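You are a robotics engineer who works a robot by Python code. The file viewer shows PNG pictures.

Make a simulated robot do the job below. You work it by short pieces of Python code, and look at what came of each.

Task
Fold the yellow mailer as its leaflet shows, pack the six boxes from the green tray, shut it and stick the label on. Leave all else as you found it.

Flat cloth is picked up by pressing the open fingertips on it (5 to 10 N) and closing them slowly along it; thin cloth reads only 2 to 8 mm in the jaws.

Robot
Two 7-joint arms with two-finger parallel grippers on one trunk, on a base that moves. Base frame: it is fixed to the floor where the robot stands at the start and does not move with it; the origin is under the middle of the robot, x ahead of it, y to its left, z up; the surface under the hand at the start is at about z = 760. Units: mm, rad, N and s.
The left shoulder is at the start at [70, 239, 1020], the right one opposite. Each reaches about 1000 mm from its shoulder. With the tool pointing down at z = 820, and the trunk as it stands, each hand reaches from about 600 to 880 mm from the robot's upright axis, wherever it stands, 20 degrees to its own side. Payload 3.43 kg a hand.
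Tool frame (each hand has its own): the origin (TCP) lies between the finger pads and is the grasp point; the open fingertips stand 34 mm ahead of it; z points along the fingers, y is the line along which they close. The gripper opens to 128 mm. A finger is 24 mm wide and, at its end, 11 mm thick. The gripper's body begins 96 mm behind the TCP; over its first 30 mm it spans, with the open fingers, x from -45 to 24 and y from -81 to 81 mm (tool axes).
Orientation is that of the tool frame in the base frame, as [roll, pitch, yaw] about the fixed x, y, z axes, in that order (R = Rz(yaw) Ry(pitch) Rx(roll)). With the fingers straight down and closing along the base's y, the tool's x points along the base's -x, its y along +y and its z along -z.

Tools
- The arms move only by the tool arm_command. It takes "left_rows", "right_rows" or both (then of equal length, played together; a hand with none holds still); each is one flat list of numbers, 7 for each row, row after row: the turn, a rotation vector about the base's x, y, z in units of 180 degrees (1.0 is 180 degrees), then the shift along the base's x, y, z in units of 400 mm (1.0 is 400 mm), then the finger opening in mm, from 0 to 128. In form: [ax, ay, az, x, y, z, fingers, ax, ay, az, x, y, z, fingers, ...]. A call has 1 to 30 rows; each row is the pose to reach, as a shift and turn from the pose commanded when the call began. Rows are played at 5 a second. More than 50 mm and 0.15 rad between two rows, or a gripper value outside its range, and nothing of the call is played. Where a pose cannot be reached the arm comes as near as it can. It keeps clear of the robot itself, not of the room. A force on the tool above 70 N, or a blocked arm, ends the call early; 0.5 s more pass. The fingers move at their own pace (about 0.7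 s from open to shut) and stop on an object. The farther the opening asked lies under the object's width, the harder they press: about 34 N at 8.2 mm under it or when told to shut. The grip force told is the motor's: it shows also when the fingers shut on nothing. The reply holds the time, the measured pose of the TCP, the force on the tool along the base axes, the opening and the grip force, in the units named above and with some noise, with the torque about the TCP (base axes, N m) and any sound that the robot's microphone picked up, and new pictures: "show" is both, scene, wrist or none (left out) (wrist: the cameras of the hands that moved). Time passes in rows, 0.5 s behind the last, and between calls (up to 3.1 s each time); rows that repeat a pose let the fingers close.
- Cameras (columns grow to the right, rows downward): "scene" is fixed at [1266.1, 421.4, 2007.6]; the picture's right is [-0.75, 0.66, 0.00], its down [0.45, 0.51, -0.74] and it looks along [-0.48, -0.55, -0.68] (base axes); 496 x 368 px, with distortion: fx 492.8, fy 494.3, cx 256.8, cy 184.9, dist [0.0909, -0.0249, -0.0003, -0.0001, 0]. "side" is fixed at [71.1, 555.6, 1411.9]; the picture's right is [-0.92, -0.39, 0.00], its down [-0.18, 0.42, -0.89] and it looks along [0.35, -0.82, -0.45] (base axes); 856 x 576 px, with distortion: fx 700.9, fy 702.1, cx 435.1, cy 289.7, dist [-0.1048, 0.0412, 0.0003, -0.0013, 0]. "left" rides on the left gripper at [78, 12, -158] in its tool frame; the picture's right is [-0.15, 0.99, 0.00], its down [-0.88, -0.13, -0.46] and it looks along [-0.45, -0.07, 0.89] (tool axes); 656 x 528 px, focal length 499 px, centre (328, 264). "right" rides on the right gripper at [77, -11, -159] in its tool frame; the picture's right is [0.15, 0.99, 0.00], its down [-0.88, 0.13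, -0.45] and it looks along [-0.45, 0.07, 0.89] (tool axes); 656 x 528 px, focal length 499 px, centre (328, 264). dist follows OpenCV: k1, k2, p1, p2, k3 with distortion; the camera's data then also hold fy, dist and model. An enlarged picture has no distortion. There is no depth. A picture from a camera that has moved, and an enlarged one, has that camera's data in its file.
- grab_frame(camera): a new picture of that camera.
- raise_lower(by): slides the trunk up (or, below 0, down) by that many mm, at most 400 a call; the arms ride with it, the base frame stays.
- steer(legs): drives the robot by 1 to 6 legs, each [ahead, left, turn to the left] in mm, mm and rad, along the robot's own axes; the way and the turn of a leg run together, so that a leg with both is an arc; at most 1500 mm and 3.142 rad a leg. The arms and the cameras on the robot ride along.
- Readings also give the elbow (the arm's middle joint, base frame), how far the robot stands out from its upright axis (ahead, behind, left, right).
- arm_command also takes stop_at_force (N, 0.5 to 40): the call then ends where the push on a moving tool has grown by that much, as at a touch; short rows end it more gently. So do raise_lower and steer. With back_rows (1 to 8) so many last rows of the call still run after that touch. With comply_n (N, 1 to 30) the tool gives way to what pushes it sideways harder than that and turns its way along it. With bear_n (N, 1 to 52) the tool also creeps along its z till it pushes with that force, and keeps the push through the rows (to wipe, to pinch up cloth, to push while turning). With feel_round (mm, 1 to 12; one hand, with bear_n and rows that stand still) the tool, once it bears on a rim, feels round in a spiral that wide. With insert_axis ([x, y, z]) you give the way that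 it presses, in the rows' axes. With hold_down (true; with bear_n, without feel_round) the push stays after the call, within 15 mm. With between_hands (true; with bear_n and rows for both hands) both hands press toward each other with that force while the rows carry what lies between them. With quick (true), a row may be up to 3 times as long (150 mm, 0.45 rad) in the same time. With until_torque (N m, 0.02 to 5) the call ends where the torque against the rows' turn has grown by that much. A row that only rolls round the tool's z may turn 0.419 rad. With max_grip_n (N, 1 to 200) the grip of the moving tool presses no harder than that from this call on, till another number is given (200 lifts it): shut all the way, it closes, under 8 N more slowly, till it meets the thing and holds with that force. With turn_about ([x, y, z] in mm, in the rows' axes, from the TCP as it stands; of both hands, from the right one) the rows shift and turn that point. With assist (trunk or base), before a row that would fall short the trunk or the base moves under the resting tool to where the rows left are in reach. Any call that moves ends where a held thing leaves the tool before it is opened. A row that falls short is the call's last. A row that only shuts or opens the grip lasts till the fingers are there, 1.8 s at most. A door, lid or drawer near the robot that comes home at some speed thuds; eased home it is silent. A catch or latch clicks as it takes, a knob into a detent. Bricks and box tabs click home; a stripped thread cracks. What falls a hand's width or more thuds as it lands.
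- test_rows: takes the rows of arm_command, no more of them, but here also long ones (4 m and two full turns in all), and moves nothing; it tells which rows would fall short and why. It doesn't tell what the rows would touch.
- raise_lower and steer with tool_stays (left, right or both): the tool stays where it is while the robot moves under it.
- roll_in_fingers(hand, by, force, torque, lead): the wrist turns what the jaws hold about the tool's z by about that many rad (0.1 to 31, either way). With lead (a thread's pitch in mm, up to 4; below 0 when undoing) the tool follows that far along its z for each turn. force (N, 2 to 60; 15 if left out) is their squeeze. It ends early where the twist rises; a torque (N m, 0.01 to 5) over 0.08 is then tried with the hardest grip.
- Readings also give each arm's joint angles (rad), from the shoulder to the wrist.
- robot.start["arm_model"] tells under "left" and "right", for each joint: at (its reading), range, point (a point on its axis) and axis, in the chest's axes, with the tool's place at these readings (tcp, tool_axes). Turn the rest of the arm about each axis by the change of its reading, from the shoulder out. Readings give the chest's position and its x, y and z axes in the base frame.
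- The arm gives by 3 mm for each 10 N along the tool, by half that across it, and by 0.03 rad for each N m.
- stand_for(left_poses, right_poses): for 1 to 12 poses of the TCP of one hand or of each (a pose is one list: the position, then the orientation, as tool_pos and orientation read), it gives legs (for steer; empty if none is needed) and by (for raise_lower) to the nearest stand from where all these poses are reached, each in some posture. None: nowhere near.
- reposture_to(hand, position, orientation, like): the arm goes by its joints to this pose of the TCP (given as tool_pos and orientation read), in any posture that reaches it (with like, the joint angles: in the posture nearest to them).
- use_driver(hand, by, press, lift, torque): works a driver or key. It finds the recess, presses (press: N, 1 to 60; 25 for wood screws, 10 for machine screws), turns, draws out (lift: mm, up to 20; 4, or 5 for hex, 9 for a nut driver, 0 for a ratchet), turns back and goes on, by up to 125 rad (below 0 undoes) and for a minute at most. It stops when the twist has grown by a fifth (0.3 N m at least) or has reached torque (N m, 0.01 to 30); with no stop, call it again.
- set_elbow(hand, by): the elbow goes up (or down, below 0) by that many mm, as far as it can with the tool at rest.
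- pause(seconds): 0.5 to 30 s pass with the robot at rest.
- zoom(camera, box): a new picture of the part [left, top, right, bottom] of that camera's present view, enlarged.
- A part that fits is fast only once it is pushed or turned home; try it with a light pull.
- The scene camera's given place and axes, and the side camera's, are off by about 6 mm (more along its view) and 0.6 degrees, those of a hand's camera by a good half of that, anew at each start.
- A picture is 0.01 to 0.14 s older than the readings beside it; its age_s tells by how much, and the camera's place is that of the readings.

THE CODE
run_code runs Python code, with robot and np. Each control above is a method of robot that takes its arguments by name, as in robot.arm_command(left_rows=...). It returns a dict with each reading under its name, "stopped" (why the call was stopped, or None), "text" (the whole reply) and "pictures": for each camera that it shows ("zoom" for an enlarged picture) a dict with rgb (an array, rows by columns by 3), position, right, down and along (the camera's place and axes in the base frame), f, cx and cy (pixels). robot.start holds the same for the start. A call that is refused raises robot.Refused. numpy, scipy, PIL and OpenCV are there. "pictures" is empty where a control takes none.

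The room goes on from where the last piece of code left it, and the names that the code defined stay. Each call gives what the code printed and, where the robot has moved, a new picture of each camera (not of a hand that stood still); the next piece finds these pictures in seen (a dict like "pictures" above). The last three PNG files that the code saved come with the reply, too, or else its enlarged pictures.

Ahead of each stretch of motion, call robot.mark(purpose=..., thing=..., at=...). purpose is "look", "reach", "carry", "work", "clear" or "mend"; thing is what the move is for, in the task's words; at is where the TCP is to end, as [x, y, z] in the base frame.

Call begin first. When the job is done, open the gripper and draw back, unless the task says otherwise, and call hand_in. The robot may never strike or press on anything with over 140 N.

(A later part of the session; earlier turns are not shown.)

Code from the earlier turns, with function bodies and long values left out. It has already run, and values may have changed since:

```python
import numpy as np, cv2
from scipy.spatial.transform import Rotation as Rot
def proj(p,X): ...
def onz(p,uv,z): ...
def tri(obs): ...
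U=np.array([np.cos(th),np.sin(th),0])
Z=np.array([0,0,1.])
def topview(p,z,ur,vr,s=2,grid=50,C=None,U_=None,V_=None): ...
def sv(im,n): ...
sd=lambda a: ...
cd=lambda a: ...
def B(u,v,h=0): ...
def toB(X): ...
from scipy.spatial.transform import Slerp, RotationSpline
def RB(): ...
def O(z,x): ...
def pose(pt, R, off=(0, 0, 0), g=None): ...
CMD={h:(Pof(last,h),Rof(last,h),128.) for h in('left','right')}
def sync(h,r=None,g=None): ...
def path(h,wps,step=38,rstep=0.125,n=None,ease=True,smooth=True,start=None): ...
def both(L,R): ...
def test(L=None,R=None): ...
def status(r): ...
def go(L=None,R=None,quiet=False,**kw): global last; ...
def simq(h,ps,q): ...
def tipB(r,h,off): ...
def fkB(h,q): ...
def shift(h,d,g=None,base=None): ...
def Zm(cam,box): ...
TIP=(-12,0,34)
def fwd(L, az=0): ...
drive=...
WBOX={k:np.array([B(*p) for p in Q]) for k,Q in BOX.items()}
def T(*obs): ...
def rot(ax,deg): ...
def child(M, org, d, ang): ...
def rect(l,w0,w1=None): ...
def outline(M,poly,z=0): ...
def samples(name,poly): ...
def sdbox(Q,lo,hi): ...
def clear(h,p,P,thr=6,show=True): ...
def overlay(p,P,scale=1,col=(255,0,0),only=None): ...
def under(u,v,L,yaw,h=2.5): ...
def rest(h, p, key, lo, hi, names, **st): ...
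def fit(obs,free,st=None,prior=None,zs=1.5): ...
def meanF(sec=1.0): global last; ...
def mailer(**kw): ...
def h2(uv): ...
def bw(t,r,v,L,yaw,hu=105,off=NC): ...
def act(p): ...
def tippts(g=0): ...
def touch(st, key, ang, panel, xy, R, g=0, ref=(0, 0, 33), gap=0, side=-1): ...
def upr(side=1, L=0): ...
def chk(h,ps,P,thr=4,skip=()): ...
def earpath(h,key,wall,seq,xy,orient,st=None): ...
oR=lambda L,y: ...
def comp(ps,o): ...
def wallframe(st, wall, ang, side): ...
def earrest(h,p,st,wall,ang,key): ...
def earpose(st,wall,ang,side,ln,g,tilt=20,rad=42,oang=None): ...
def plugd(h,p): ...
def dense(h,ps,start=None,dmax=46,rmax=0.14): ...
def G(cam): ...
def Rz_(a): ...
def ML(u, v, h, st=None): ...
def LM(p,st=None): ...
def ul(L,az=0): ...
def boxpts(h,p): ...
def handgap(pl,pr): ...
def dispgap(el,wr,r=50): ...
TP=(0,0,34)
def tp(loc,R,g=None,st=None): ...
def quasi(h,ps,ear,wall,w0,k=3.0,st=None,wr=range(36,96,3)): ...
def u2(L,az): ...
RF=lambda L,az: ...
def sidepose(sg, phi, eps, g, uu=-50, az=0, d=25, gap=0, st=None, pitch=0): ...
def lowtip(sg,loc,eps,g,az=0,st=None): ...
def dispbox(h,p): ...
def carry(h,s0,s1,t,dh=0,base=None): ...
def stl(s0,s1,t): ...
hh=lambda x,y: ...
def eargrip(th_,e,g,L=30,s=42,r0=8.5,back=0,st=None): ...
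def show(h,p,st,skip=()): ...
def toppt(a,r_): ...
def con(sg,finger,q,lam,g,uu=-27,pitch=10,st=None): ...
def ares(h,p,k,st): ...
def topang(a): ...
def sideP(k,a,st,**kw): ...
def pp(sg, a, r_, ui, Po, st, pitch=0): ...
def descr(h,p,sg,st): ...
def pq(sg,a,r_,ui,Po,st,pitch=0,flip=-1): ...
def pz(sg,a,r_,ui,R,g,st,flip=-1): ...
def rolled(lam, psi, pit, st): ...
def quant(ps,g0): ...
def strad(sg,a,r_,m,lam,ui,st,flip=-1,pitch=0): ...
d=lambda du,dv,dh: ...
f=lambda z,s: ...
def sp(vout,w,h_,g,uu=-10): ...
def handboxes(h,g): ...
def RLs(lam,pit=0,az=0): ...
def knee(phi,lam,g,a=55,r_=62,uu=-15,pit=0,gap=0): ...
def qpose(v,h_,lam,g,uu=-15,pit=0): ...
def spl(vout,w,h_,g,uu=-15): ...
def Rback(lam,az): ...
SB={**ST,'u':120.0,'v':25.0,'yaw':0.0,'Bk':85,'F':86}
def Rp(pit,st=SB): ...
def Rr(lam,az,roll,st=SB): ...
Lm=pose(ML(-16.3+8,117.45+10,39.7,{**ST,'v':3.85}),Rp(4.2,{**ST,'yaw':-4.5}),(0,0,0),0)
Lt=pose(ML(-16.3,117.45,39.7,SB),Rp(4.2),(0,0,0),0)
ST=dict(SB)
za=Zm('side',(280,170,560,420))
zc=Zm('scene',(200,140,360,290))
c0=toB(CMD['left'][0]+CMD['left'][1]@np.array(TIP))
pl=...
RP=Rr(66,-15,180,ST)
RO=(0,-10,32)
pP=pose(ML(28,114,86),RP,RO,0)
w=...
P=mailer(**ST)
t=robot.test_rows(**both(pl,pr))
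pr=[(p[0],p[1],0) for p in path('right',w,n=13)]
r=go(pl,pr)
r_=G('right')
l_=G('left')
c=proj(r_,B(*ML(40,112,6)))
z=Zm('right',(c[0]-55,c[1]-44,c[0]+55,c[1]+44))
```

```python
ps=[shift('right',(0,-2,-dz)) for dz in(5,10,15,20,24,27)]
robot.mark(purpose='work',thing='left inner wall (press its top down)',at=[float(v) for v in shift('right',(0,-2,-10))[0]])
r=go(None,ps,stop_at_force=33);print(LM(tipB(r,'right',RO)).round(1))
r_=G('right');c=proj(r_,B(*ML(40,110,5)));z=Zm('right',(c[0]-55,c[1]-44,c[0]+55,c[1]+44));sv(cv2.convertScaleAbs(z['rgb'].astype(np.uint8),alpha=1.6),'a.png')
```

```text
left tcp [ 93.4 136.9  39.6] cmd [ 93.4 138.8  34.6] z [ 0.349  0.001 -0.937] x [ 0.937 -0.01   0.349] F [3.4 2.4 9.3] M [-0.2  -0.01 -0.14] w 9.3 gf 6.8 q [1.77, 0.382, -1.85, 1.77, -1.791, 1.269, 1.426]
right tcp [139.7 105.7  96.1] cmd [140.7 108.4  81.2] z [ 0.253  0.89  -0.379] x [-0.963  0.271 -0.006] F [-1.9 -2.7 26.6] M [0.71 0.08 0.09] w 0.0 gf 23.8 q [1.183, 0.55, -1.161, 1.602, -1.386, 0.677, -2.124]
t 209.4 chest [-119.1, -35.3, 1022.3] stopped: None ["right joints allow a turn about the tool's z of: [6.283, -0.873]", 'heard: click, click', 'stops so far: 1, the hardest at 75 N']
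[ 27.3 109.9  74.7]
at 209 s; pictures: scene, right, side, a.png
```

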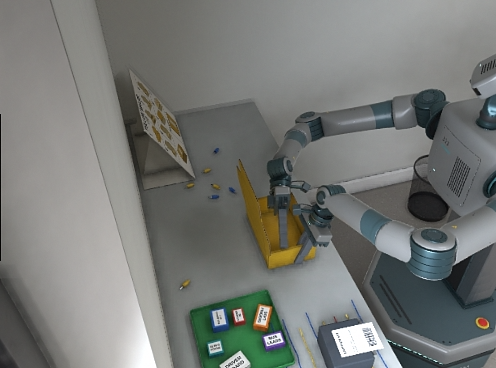

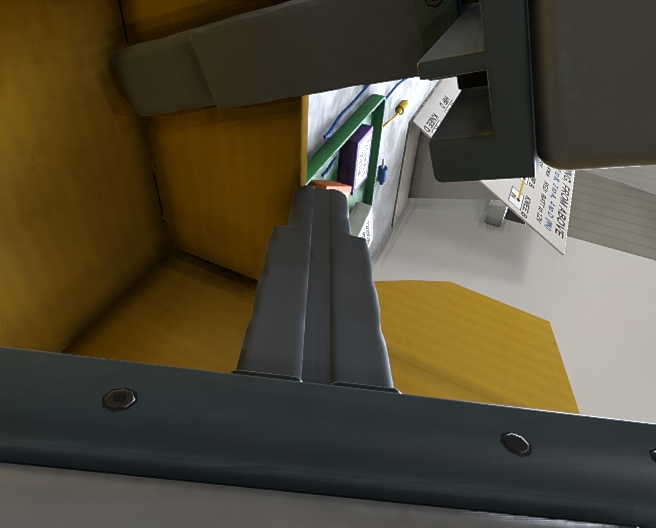

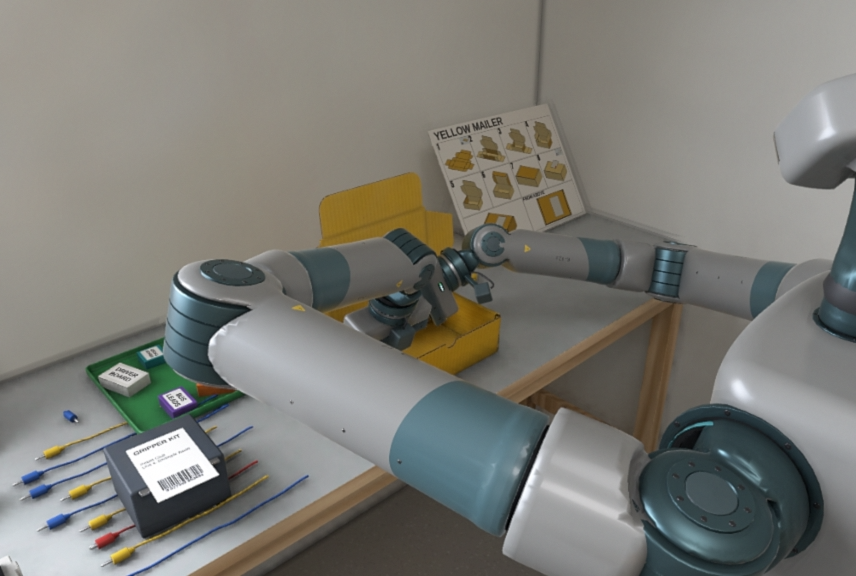

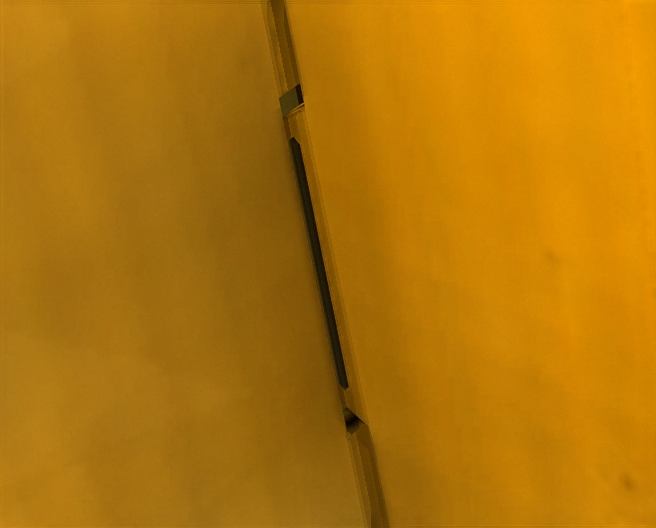

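```python
ST.update(v=19.3)
def lidframe(st,psi=None):
    s=dict(st)
    if psi is not None: s['lid']=180-psi-st['Bk']
    M=mailer(**s)['lid'][0];vv=M[:3,1]*np.sign(M[1,1]);return M[:3,3],M[:3,0],vv,M[:3,2]   # hinge centre, along lid, left, inner normal
def lidpose(sg,y,v,n,g,st,psi=None,inc=18,fy=0):
    # side pinch: tip centre at lid point (y from hinge, |v|), n toward the inner side; fy picks a pad (+1 inner/front, -1 outer/back)
    o,ey,ev,en=lidframe(st,psi);z=-sg*ev*cd(inc)-ey*sd(inc);x=ey*cd(inc)-sg*ev*sd(inc)
    return pose(o+ey*y+sg*ev*v+en*(n-fy*g/2),O(z,x),TP,g)
DR=110
wait=lidpose(-1,112,205,0,24,ST);wait0=(wait[0]-U*DR,wait[1],24)
sl_=Slerp([0,1],Rot.from_matrix([CMD['right'][1],wait[1]]))
wr=[shift('right',(0,0,28)),pose(ML(5,40,125),sl_(.08).as_matrix(),TP,0),pose(ML(-15,-90,165),sl_(.55).as_matrix(),TP,0),wait0]
pr=[(p[0],p[1],24 if i>8 else 0) for i,p in enumerate(path('right',wr,step=36))]
BX=dict(blue=(388.9,278.3,56.5,44,29,-4),red=(333.3,282.5,44,32,21,0),orange=(268.8,306.5,70,38.6,25,-30),purple=(262.8,382.5,39,55.5,20.6,0),teal=(419.3,355.5,40,39,18,0),white=(381.3,419.5,44,67,22,20.4))
for k in BX: print(k,[toB(c).round(1) for c in WBOX[k]])
L_=22
pre=pose((BX['orange'][0]-20-DR,BX['orange'][1]+10,95),fwd(L_,-30),TP,92)
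g0=(CMD['left'][0]+Z*6,CMD['left'][1],26);zl=g0[1][:,2]
wl=[(g0[0]-zl*20+Z*70,g0[1],26),pose(ML(-30,135,122),fwd(21,-3),TP,26),pose((115,245,125),fwd(L_,-18),TP,60),pre]
pl=[CMD['left'],(g0[0],g0[1],7.5),g0]+path('left',wl,step=30,start=g0);pl=[(p[0],p[1],p[2] if i<3 else 26 if i<10 else 92) for i,p in enumerate(pl)][1:]
P=mailer(**ST);print(len(pl),len(pr),[handgap(pl[min(i,len(pl)-1)],pr[min(i,len(pr)-1)]) for i in range(14)])
print(chk('right',pr[1:],P,12));print(chk('left',pl[3:],P,7));print([LM(toB(p[0]+p[1]@TP)).round().tolist() for p in pl]);t=robot.test_rows(**both(pl,pr));print(t['text'])
```

```text
blue [array([408.7, 248.3,  29.1]), array([364.7, 251.6,  29.6]), array([369.1, 307.9,  28.4]), array([413.1, 305.5,  29. ])]
red [array([347.7, 259.8,  21.2]), array([315.9, 261.5,  20.5]), array([319.4, 305.5,  21.3]), array([351.2, 303.3,  20.5])]
orange [array([268.4, 267.4,  25. ]), array([234.3, 285.5,  24. ]), array([268.8, 346.4,  25.3]), array([303.6, 327.8,  25.5])]
purple [array([289.9, 362.6,  20.7]), array([234.4, 364.2,  20.5]), array([235.8, 403. ,  20.6]), array([291.1, 401.6,  20.6])]
teal [array([437.5, 334.3,  19.4]), array([398.9, 336.8,  17.8]), array([401.3, 376.7,  16.9]), array([439.8, 374.2,  18.1])]
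white [array([420.7, 410.9,  22.8]), array([358. , 387.5,  22.1]), array([342.3, 428.9,  22. ])]
15 18 [28.0, 30.0, 31.0, 44.0, 67.0, 86.0, 119.0, 146.0, 179.0, 211.0, 255.0, 298.0, 339.0, 376.0]
[]
[]
[[-15.0, 119.0, 9.0], [-15.0, 119.0, 9.0], [-16.0, 119.0, 26.0], [-18.0, 118.0, 52.0], [-20.0, 118.0, 77.0], [-22.0, 119.0, 99.0], [-29.0, 133.0, 121.0], [-31.0, 151.0, 123.0], [-25.0, 175.0, 124.0], [-15.0, 202.0, 125.0], [-6.0, 227.0, 125.0], [1.0, 249.0, 121.0], [8.0, 271.0, 111.0], [13.0, 288.0, 101.0], [17.0, 297.0, 95.0]]
every row is in reach
at 209 s; pictures: scene, side
```

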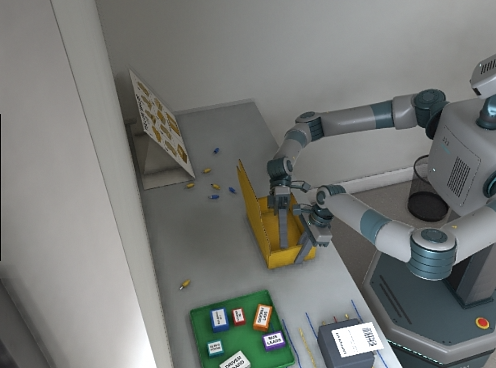

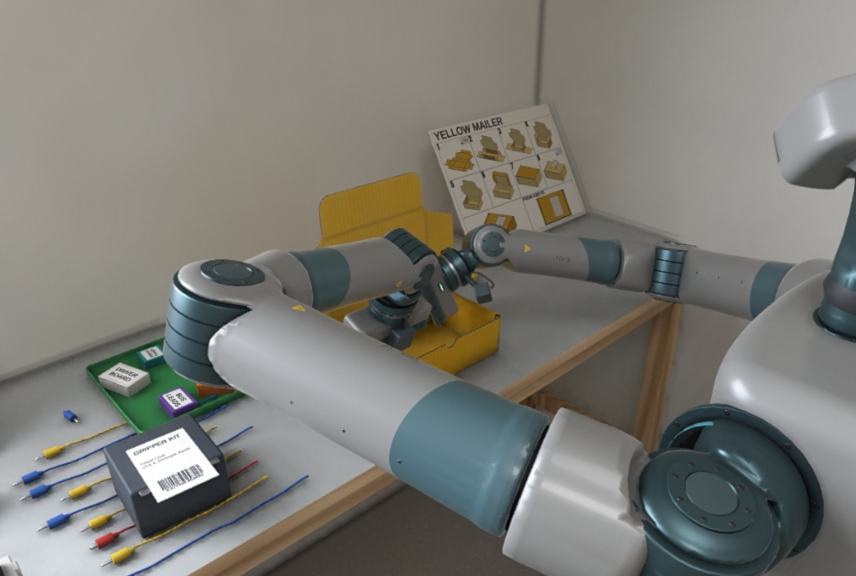

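```python
robot.mark(purpose='clear',thing='left side wall',at=[float(v) for v in pl[-1][0]])
r=go([(pl[0][0],pl[0][1],26),pl[1]],pr[:2],quiet=True);print(r['left_grip_width'],r['left_contact_force'],r['right_contact_force'],r['stopped'])
assert r['left_grip_width']>24
r=go(pl[2:],pr[2:])
za=Zm('side',(280,170,560,420));zc=Zm('scene',(200,140,360,290));P=mailer(**ST)
sv(overlay(za,P),'a.png');sv(overlay(zc,P,2),'b.png')
```

```text
26.4 [0.6, -0.1, -0.8] [0.3, 0.3, -0.3] None
left tcp [124.5 321.9 126.9] cmd [127.8 322.9 126.5] z [ 0.333 -0.181 -0.925] x [ 0.805 -0.456  0.379] F [-0.  -0.2  0.7] M [-0.01 -0.04  0.01] w 91.7 gf 0.1 q [1.833, 0.812, -1.726, 1.728, -1.55, 1.218, 0.41]
right tcp [  96.8 -218.4  194.3] cmd [  98.8 -219.3  195.6] z [-0.017  0.952 -0.306] x [0.088 0.307 0.948] F [-0.1  0.2 -0.2] M [ 0.   -0.01 -0.01] w 23.7 gf 0.1 q [1.328, 0.967, -1.114, 1.267, -0.567, 1.414, -1.216]
t 215.5 chest [-115.8, -35.1, 1021.8] stopped: None ["left joints allow a turn about the tool's z of: [3.316, -2.618]", "right joints allow a turn about the tool's z of: [4.712, -1.92]", 'stops so far: 1, the hardest at 75 N']
at 215 s; pictures: scene, right, left, side, a.png, b.png
```

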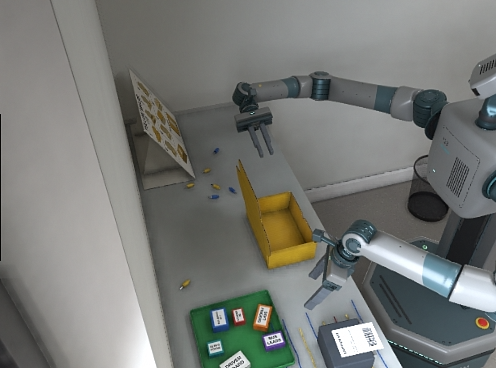

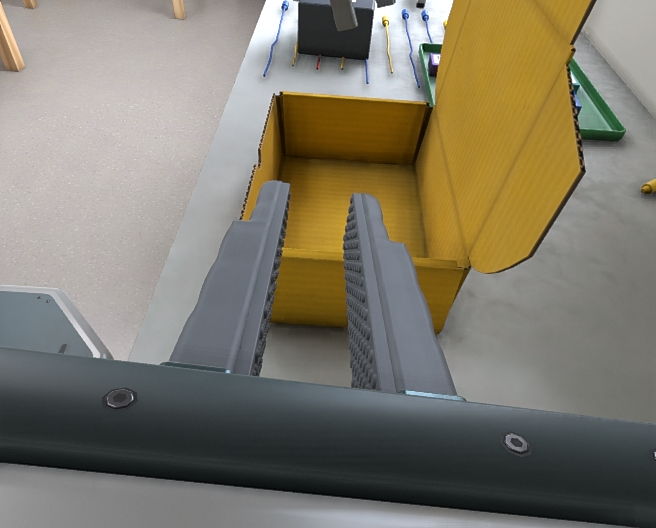

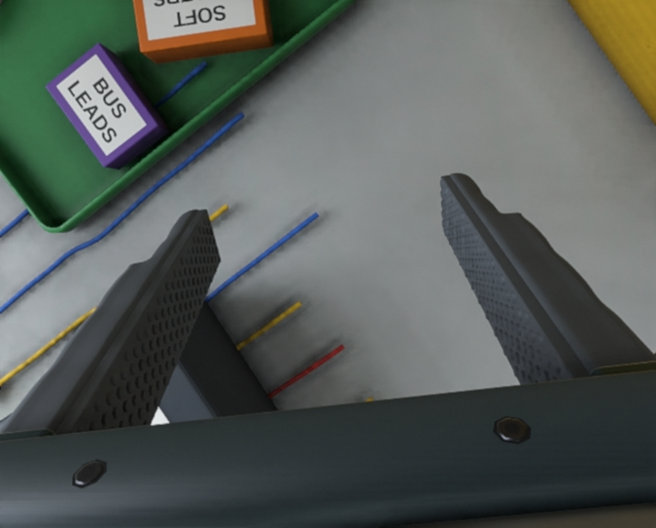

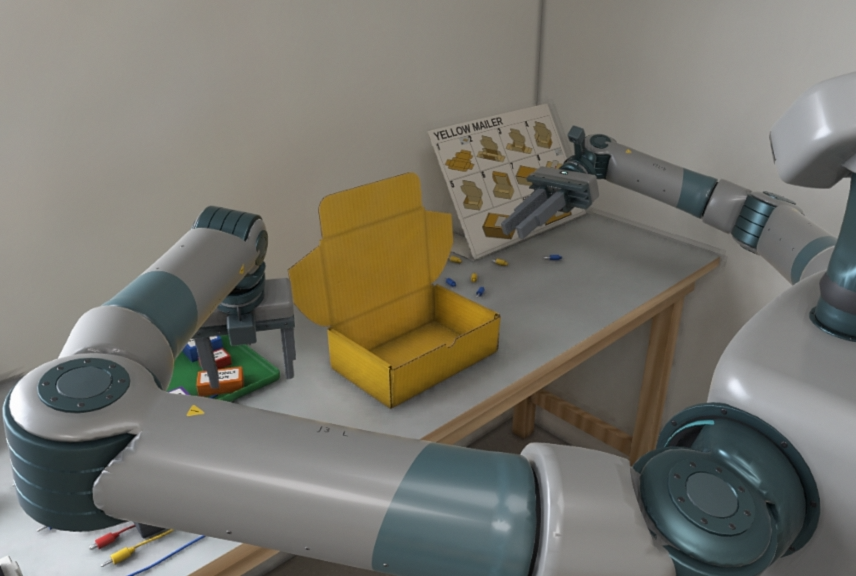

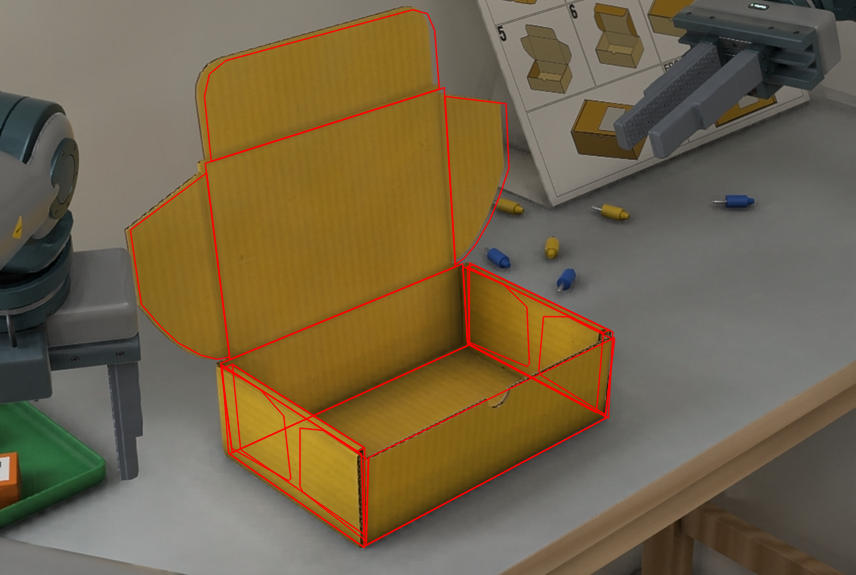

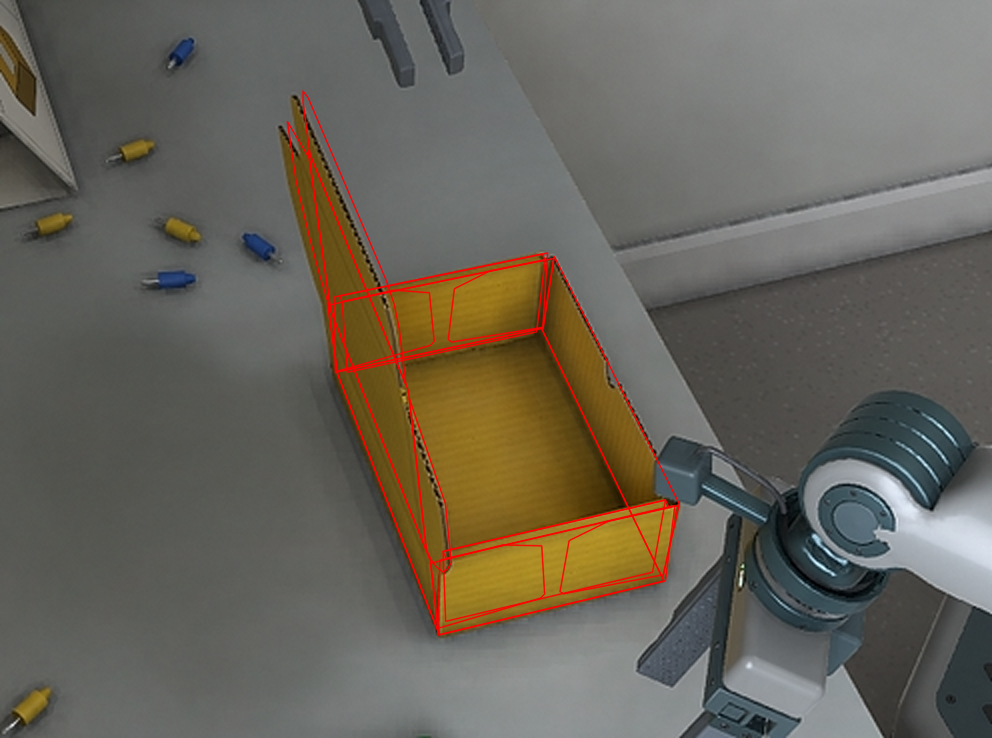

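```python
robot.mark(purpose='reach',thing='boxes in the green tray',at=[float(v) for v in CMD['left'][0]+U*DR])
r=drive(DR,0)
l_=G('left');im=l_['rgb'].astype(np.uint8).copy()
for k in WBOX:
    cv2.polylines(im,[np.round(proj(l_,np.array(WBOX[k]))*8).astype(np.int32)],len(WBOX[k])==4,(255,255,0),1,cv2.LINE_AA,3)
sv(im,'c.png');r_=G('right');sv(overlay(r_,mailer(**ST)),'b.png')
```

```text
left tcp [234.6 321.8 126.7] cmd [234.6 321.8 126.7] z [ 0.335 -0.18  -0.925] x [ 0.804 -0.458  0.38 ] F [-0.  -0.4 -0.4] M [-0.01  0.02 -0.02] w 91.7 gf 0.1 q [1.831, 0.812, -1.726, 1.728, -1.55, 1.218, 0.41]
right tcp [ 204.8 -219.3  195.8] cmd [ 204.8 -219.3  195.8] z [-0.018  0.952 -0.305] x [0.09  0.305 0.948] F [ 0.2 -0.1  0.1] M [ 0.02 -0.01  0.02] w 23.7 gf 0.0 q [1.328, 0.965, -1.114, 1.264, -0.567, 1.415, -1.216]
t 217.1 chest [-17.2, -79.0, 1022.8] stopped: None ['stops so far: 1, the hardest at 75 N']
robot at [-458.5   78.6] 0.25
at 217 s; pictures: scene, right, left, side, c.png, b.png
```

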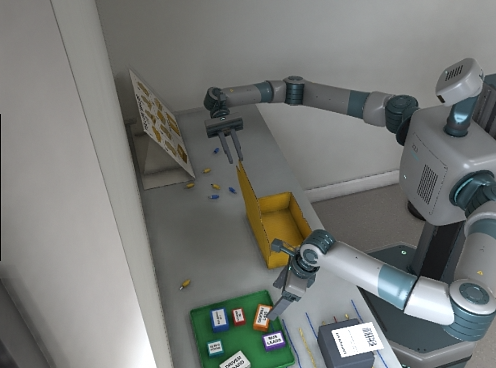

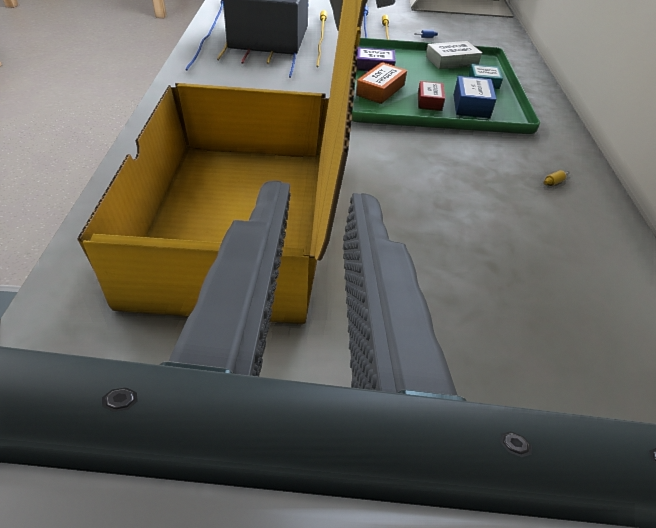

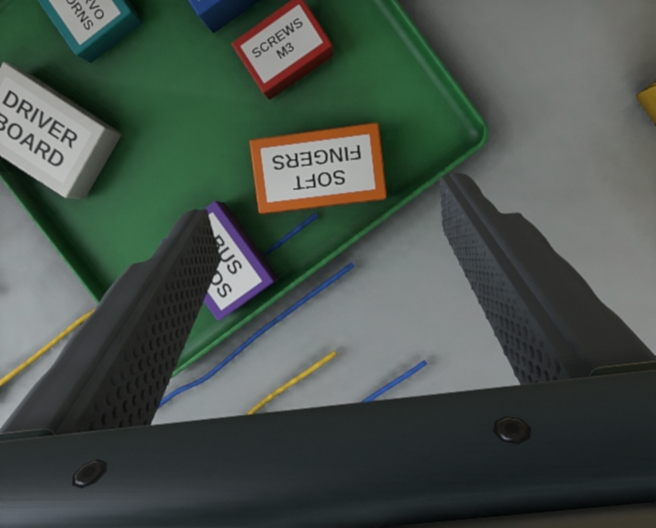

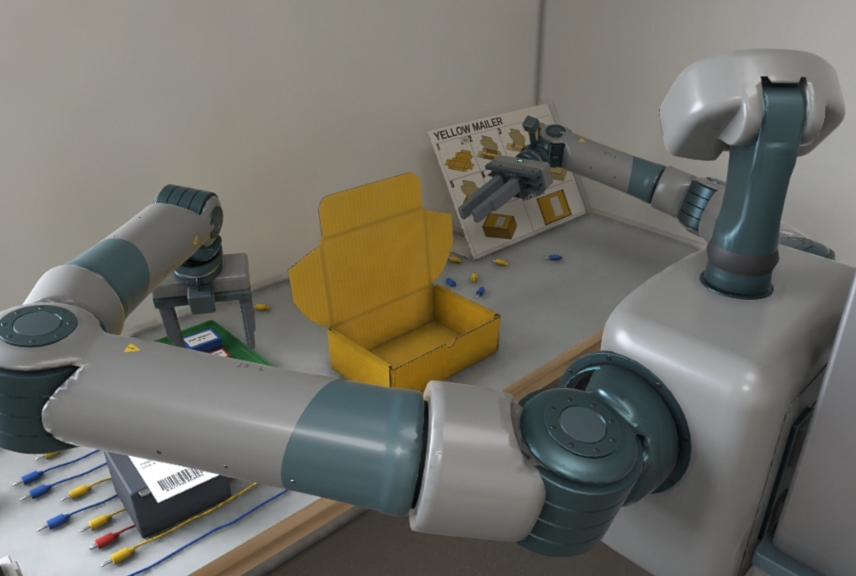

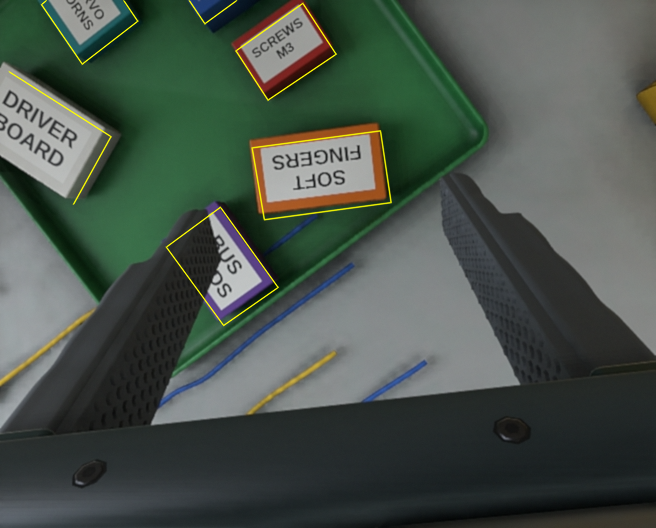

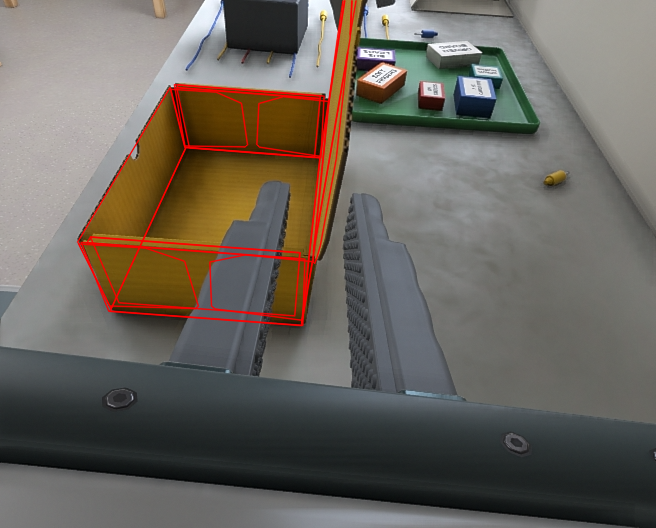

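```python
import inspect
print(ST); print(BX)
ps=G('scene'); pd=G('side'); pl=G('left')
from PIL import Image
Image.fromarray(ps['rgb']).resize((992,736)).save('a.png'); Image.fromarray(pd['rgb']).save('b.png'); Image.fromarray(pl['rgb']).save('c.png')
```

```text
{'u': 118.0, 'v': 19.3, 'yaw': -0.8, 'tilt': np.float64(-0.16033241517586044), 'F': 86, 'Bk': 85, 'lid': 0, 'flap': 0, 'eFL': 90, 'eFR': 90, 'eBL': 90, 'eBR': 90, 'dL': np.float64(0.06416738311561782), 'dR': 0, 'oL': 90, 'oR': 90, 's1L': 90, 's2L': 90, 's1R': 90, 's2R': 90, 'roll': 0, 'dh': 0}
{'blue': (388.9, 278.3, 56.5, 44, 29, -4), 'red': (333.3, 282.5, 44, 32, 21, 0), 'orange': (268.8, 306.5, 70, 38.6, 25, -30), 'purple': (262.8, 382.5, 39, 55.5, 20.6, 0), 'teal': (419.3, 355.5, 40, 39, 18, 0), 'white': (381.3, 419.5, 44, 67, 22, 20.4)}
at 217 s; pictures: a.png, b.png, c.png
```

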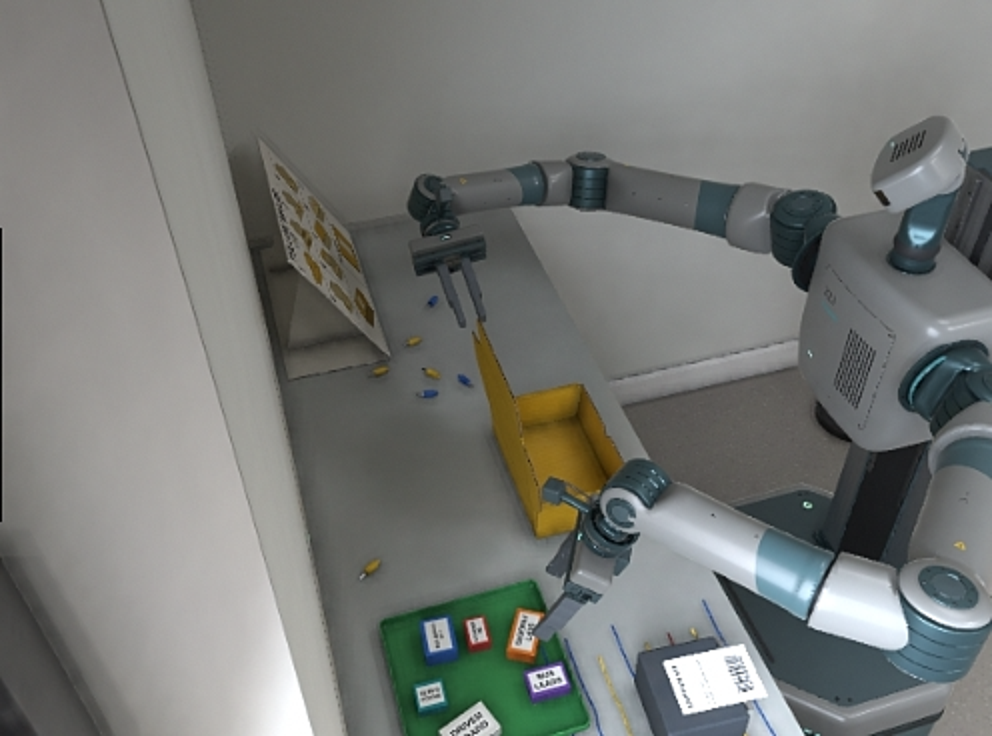

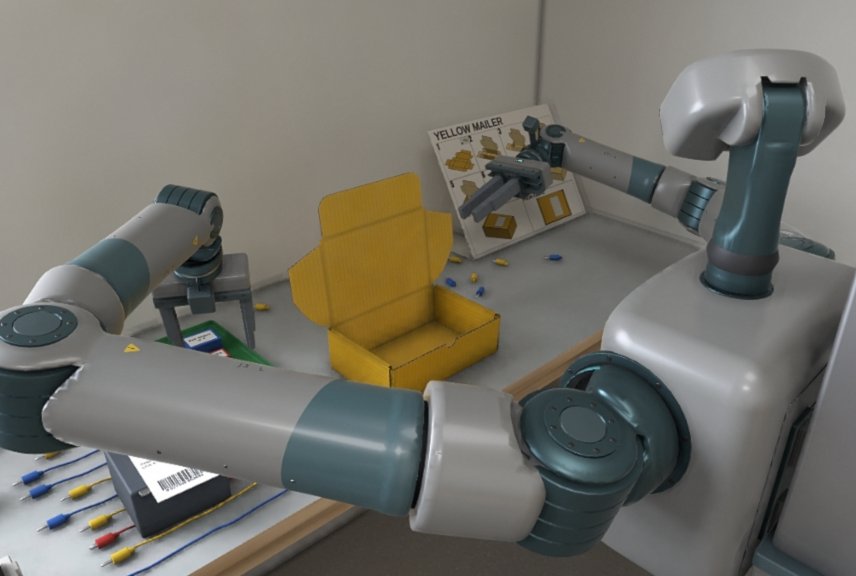

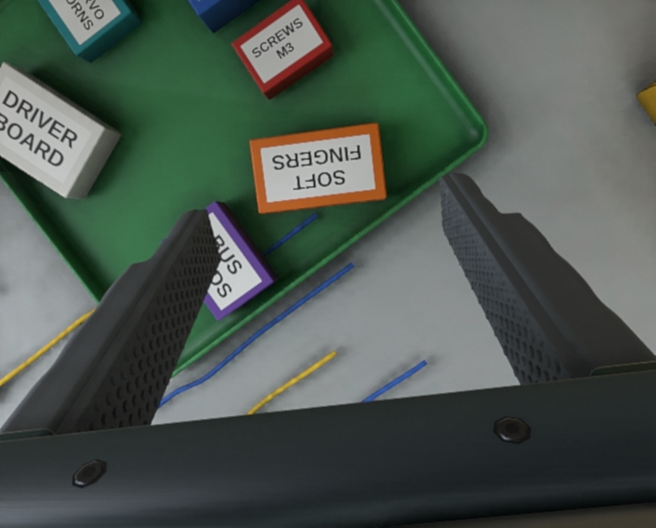

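```python
import dis
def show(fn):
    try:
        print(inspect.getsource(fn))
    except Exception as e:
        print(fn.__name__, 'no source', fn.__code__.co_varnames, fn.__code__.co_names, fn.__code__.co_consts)
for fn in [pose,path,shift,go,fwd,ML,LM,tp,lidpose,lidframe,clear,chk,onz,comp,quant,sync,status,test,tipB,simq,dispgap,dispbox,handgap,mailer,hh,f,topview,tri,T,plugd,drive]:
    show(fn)
print(CMD)
print(fwd(22,-30), RB)
```

```text
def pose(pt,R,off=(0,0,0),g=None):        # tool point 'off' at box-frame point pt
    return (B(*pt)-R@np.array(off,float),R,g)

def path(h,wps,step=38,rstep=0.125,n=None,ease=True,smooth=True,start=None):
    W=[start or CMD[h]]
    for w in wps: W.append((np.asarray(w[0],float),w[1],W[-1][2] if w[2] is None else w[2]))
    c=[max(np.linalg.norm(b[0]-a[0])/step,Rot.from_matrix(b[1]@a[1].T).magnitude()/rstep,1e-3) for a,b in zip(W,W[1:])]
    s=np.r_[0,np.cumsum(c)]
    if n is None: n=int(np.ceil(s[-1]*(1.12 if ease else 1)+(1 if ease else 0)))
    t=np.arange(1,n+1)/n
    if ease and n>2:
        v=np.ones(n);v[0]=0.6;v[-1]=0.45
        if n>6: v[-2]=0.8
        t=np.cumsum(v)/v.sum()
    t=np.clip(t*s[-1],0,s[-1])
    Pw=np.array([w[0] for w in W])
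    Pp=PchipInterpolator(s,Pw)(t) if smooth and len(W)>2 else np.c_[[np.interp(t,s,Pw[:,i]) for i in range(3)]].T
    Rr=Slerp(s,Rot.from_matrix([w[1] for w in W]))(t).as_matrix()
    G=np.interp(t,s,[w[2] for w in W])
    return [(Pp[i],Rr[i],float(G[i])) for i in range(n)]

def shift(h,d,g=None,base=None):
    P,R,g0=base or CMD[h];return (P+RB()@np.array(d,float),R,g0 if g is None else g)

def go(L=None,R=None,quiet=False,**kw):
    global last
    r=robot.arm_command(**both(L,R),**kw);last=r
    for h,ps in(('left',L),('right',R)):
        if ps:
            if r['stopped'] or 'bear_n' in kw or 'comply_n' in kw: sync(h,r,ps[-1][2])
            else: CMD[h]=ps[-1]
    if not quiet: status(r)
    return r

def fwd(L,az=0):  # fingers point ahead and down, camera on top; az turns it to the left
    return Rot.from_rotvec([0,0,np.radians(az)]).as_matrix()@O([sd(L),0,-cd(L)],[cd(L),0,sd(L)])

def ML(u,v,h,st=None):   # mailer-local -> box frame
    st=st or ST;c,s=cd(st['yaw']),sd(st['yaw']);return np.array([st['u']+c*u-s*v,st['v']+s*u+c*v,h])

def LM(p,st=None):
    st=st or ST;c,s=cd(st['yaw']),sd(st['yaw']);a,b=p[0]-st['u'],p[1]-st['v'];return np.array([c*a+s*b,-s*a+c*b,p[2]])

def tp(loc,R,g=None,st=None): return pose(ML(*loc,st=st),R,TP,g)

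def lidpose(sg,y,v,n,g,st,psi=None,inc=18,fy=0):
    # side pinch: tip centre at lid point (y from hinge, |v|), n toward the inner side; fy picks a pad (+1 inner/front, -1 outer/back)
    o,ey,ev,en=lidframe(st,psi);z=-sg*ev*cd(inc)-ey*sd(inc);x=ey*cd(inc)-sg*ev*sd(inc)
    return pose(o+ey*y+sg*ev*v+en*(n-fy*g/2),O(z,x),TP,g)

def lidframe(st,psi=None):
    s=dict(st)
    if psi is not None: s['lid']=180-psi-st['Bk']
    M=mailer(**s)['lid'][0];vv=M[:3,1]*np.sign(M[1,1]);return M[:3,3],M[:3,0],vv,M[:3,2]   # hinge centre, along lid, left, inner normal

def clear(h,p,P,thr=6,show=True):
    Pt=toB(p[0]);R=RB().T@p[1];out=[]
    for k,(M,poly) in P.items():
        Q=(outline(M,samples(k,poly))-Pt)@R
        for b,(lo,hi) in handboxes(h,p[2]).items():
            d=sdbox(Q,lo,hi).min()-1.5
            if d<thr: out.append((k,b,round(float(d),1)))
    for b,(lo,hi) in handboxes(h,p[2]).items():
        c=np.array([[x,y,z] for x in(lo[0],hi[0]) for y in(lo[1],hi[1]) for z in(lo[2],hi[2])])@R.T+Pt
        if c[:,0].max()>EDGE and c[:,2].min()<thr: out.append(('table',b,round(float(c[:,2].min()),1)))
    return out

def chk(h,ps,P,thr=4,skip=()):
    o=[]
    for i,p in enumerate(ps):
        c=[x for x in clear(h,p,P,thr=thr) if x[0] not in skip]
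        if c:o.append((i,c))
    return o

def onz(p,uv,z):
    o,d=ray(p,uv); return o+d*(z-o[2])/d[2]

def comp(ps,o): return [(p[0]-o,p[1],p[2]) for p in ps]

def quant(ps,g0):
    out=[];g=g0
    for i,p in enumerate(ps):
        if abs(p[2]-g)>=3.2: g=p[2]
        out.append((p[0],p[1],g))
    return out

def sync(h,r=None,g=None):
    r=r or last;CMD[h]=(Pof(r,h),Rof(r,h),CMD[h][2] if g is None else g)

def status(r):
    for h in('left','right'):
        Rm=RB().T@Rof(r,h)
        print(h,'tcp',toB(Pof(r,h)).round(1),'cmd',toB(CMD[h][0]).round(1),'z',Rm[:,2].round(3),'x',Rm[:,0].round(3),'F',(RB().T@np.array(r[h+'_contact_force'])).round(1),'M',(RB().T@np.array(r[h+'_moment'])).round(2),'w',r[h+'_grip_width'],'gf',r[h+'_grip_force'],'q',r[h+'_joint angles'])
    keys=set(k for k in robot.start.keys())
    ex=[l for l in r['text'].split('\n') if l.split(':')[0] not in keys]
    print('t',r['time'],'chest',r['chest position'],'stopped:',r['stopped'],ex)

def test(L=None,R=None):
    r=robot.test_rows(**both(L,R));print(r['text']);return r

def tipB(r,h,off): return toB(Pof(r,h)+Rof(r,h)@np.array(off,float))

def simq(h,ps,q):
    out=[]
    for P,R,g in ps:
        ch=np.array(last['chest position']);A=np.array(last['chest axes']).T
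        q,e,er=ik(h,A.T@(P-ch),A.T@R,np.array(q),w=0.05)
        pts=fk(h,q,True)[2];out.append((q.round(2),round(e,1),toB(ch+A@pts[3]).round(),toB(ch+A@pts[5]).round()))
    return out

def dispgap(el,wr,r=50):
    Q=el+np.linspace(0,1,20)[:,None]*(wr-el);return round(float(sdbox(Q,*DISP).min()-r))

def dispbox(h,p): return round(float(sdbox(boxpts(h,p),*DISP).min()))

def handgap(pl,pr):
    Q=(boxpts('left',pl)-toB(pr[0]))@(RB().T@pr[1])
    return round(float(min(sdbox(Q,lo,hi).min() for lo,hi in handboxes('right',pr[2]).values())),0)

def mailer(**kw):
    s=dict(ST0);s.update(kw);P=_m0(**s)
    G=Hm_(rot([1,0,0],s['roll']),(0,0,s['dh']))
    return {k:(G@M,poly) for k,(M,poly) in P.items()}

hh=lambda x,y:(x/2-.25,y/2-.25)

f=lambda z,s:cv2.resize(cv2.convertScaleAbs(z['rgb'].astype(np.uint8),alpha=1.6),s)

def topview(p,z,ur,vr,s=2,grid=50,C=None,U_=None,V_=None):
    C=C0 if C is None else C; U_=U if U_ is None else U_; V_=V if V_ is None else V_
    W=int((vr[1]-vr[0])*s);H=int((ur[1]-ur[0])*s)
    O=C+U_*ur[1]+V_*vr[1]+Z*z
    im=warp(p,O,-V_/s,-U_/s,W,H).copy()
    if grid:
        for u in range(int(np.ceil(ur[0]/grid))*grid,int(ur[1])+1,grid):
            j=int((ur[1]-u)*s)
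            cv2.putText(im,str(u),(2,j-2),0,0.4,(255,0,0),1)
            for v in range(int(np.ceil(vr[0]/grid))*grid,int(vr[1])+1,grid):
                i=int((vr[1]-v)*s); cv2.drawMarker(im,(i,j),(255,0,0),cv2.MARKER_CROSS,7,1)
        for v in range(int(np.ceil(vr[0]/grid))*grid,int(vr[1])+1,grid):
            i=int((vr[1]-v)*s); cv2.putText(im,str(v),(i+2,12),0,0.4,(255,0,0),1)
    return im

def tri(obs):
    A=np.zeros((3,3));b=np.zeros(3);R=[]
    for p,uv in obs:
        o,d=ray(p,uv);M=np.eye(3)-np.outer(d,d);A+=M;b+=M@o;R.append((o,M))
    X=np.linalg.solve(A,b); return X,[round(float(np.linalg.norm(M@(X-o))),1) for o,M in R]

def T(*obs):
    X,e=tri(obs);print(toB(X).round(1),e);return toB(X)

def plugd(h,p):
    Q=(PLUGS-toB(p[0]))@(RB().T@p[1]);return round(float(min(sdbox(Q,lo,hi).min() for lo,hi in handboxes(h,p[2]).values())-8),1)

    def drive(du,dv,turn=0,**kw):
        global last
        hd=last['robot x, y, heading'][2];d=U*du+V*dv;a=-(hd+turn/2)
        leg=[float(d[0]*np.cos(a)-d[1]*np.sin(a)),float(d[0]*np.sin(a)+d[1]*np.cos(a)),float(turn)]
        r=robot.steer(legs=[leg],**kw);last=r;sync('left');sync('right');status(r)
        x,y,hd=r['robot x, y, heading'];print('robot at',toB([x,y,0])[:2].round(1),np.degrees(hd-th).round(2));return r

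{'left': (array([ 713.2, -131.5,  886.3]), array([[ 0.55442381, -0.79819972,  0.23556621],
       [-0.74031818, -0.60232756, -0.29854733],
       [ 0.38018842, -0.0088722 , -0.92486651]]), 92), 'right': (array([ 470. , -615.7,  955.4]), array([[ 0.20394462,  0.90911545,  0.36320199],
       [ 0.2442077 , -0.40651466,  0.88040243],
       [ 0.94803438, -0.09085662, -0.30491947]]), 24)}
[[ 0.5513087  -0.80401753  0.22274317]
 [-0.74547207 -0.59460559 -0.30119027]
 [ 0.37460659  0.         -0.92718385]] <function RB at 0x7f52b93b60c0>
at 217 s; pictures: none, as the robot has not moved
```

```python
print(handboxes('left',60))
def bcorn(b):
    u,v,w,d,h,az=b;c,s=cd(az),sd(az)
    return np.array([[u+c*a*d/2-s*bb*w/2,v+s*a*d/2+c*bb*w/2,h] for a,bb in((1,1),(1,-1),(-1,-1),(-1,1))])
def drawboxes(p,BXs,scale=2):
    im=cv2.resize(p['rgb'].astype(np.uint8),None,fx=scale,fy=scale,interpolation=cv2.INTER_CUBIC)
    for k,b in BXs.items():
        c=bcorn(b);uv=np.array([proj(p,B(*x)) for x in c]).reshape(-1,2)
        cv2.polylines(im,[np.round(((uv+.5)*scale-.5)*8).astype(np.int32)],True,(255,255,0),1,cv2.LINE_AA,3)
    return im
BX2={k:(b[0]+1.5,b[1]+3,*b[2:]) for k,b in BX.items()}
sv(drawboxes(pl,BX2)[:760,:1000],'a.png')
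z=Zm('scene',[180,280,310,368]);sv(drawboxes(z,BX2,2),'b.png')
Pm=mailer(**ST)
PL={'orange':(-30,53),'purple':(-26,-19),'teal':(-30,-73),'blue':(32,58),'red':(36,-12),'white':(22,-72)}
for k,(a,b) in PL.items():
    w=BX[k][2]
    print(k,clear('left',tp((a,b,11),fwd(22,ST['yaw']),w+8),Pm,thr=10))
```

```text
{'f+': ((-12, 30.0, -8), (12, 41.5, 34)), 'f-': ((-12, -41.5, -8), (12, -30.0, 34)), 'F+': ((-12, 30.0, -96), (12, 47.0, -8)), 'F-': ((-12, -47.0, -96), (12, -30.0, -8)), 'rail': ((-45, -81, -126), (24, 81, -96)), 'body': ((-45, -66, -160), (28, 66, -126)), 'wrist': ((-46, -46, -285), (46, 46, -160)), 'cam': ((56, -8, -185), (104, 32, -145)), 'conn': ((-78, -24, -172), (-45, 24, -112))}
orange [('base', 'f+', 3.9), ('base', 'f-', 3.9), ('eFL', 'F-', 7.5), ('sL', 'F-', 4.0), ('iL', 'f-', 9.5), ('iL', 'F-', 4.0), ('table', 'f+', 6.5), ('table', 'f-', 6.5)]
purple [('base', 'f+', 3.9), ('base', 'f-', 3.9), ('table', 'f+', 6.5), ('table', 'f-', 6.5)]
teal [('base', 'f+', 3.9), ('base', 'f-', 3.9), ('eFR', 'f+', 8.0), ('eFR', 'F+', 2.5), ('oR', 'F+', 5.0), ('sR', 'F+', -1.0), ('iR', 'f+', 4.5), ('iR', 'F+', -1.0), ('table', 'f+', 6.5), ('table', 'f-', 6.5)]
blue [('base', 'f+', 4.2), ('base', 'f-', 4.2), ('eBL', 'F-', 9.3), ('sL', 'F-', 5.8), ('iL', 'F-', 5.8), ('table', 'f+', 6.5), ('table', 'f-', 6.5)]
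red [('base', 'f+', 4.2), ('base', 'f-', 4.2), ('table', 'f+', 6.5), ('table', 'f-', 6.5)]
white [('base', 'f+', 4.0), ('base', 'f-', 4.0), ('eBR', 'f+', 7.0), ('eBR', 'F+', 1.5), ('eFR', 'f+', 7.4), ('eFR', 'F+', 1.5), ('oR', 'f+', 9.5), ('oR', 'F+', 4.0), ('sR', 'F+', -2.0), ('iR', 'f+', 3.5), ('iR', 'F+', -2.0), ('table', 'f+', 6.5), ('table', 'f-', 6.5)]
at 217 s; pictures: a.png, b.png
```

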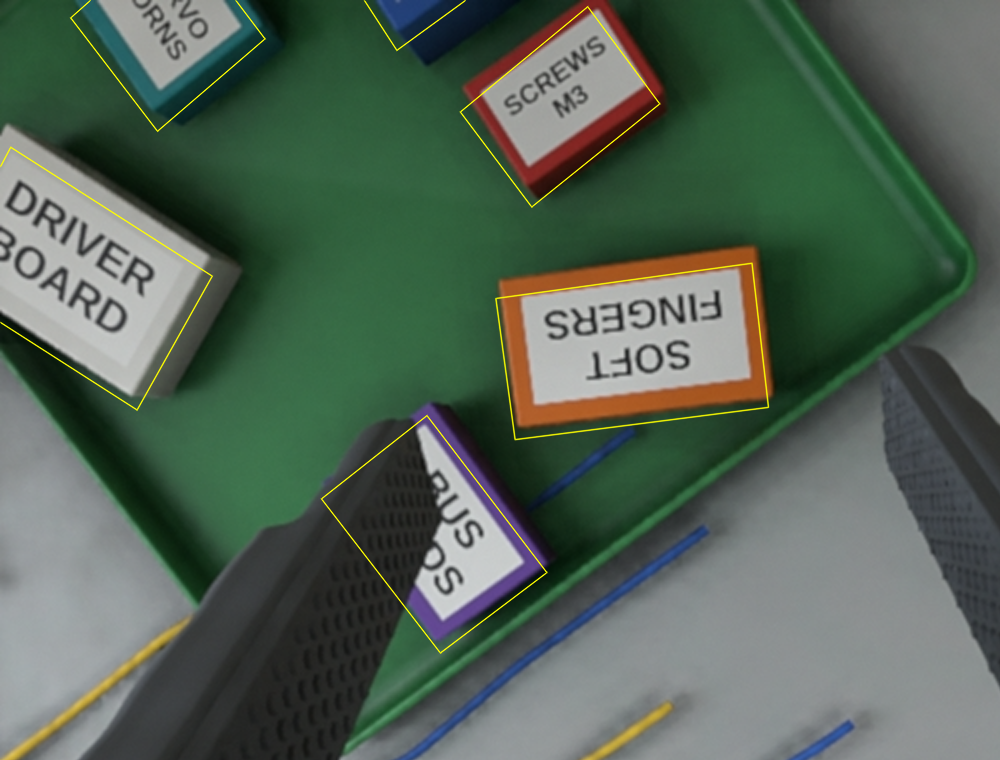

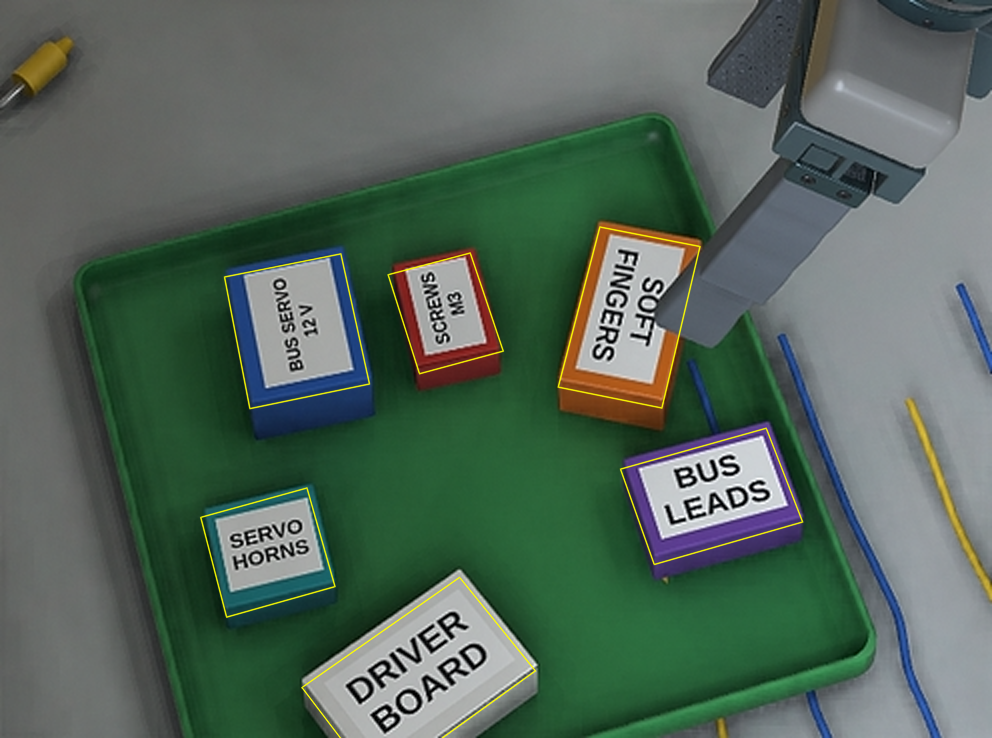

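```python
h0=B(0,0,0)[2]
im=topview(pl,h0+16,(200,480),(200,480),s=3,grid=20);sv(im,'a.png')
im=topview(ps,h0+16,(200,480),(200,480),s=3,grid=20);sv(im,'b.png')
PL={'orange':(-33,42),'blue':(-34,-45),'white':(30,60),'purple':(30,0),'teal':(12.5,-60),'red':(51,-60)}
for k,(a,b) in PL.items():
    w=BX[k][2]
    print(k,[c for c in clear('left',tp((a+(4 if k in('orange','blue') else 0),b,11),fwd(22,ST['yaw']),w+10),Pm,thr=12) if c[0] not in('base','table')])
```

```text
orange [('F', 'F+', 11.6), ('F', 'F-', 11.6)]
blue [('F', 'F+', 10.7), ('F', 'F-', 10.7)]
white [('sL', 'F-', 9.0), ('iL', 'F-', 9.0)]
purple []
teal [('sR', 'F+', 11.0), ('iR', 'F+', 11.0)]
red [('sR', 'F+', 9.0), ('iR', 'F+', 9.0)]
at 217 s; pictures: a.png, b.png
```

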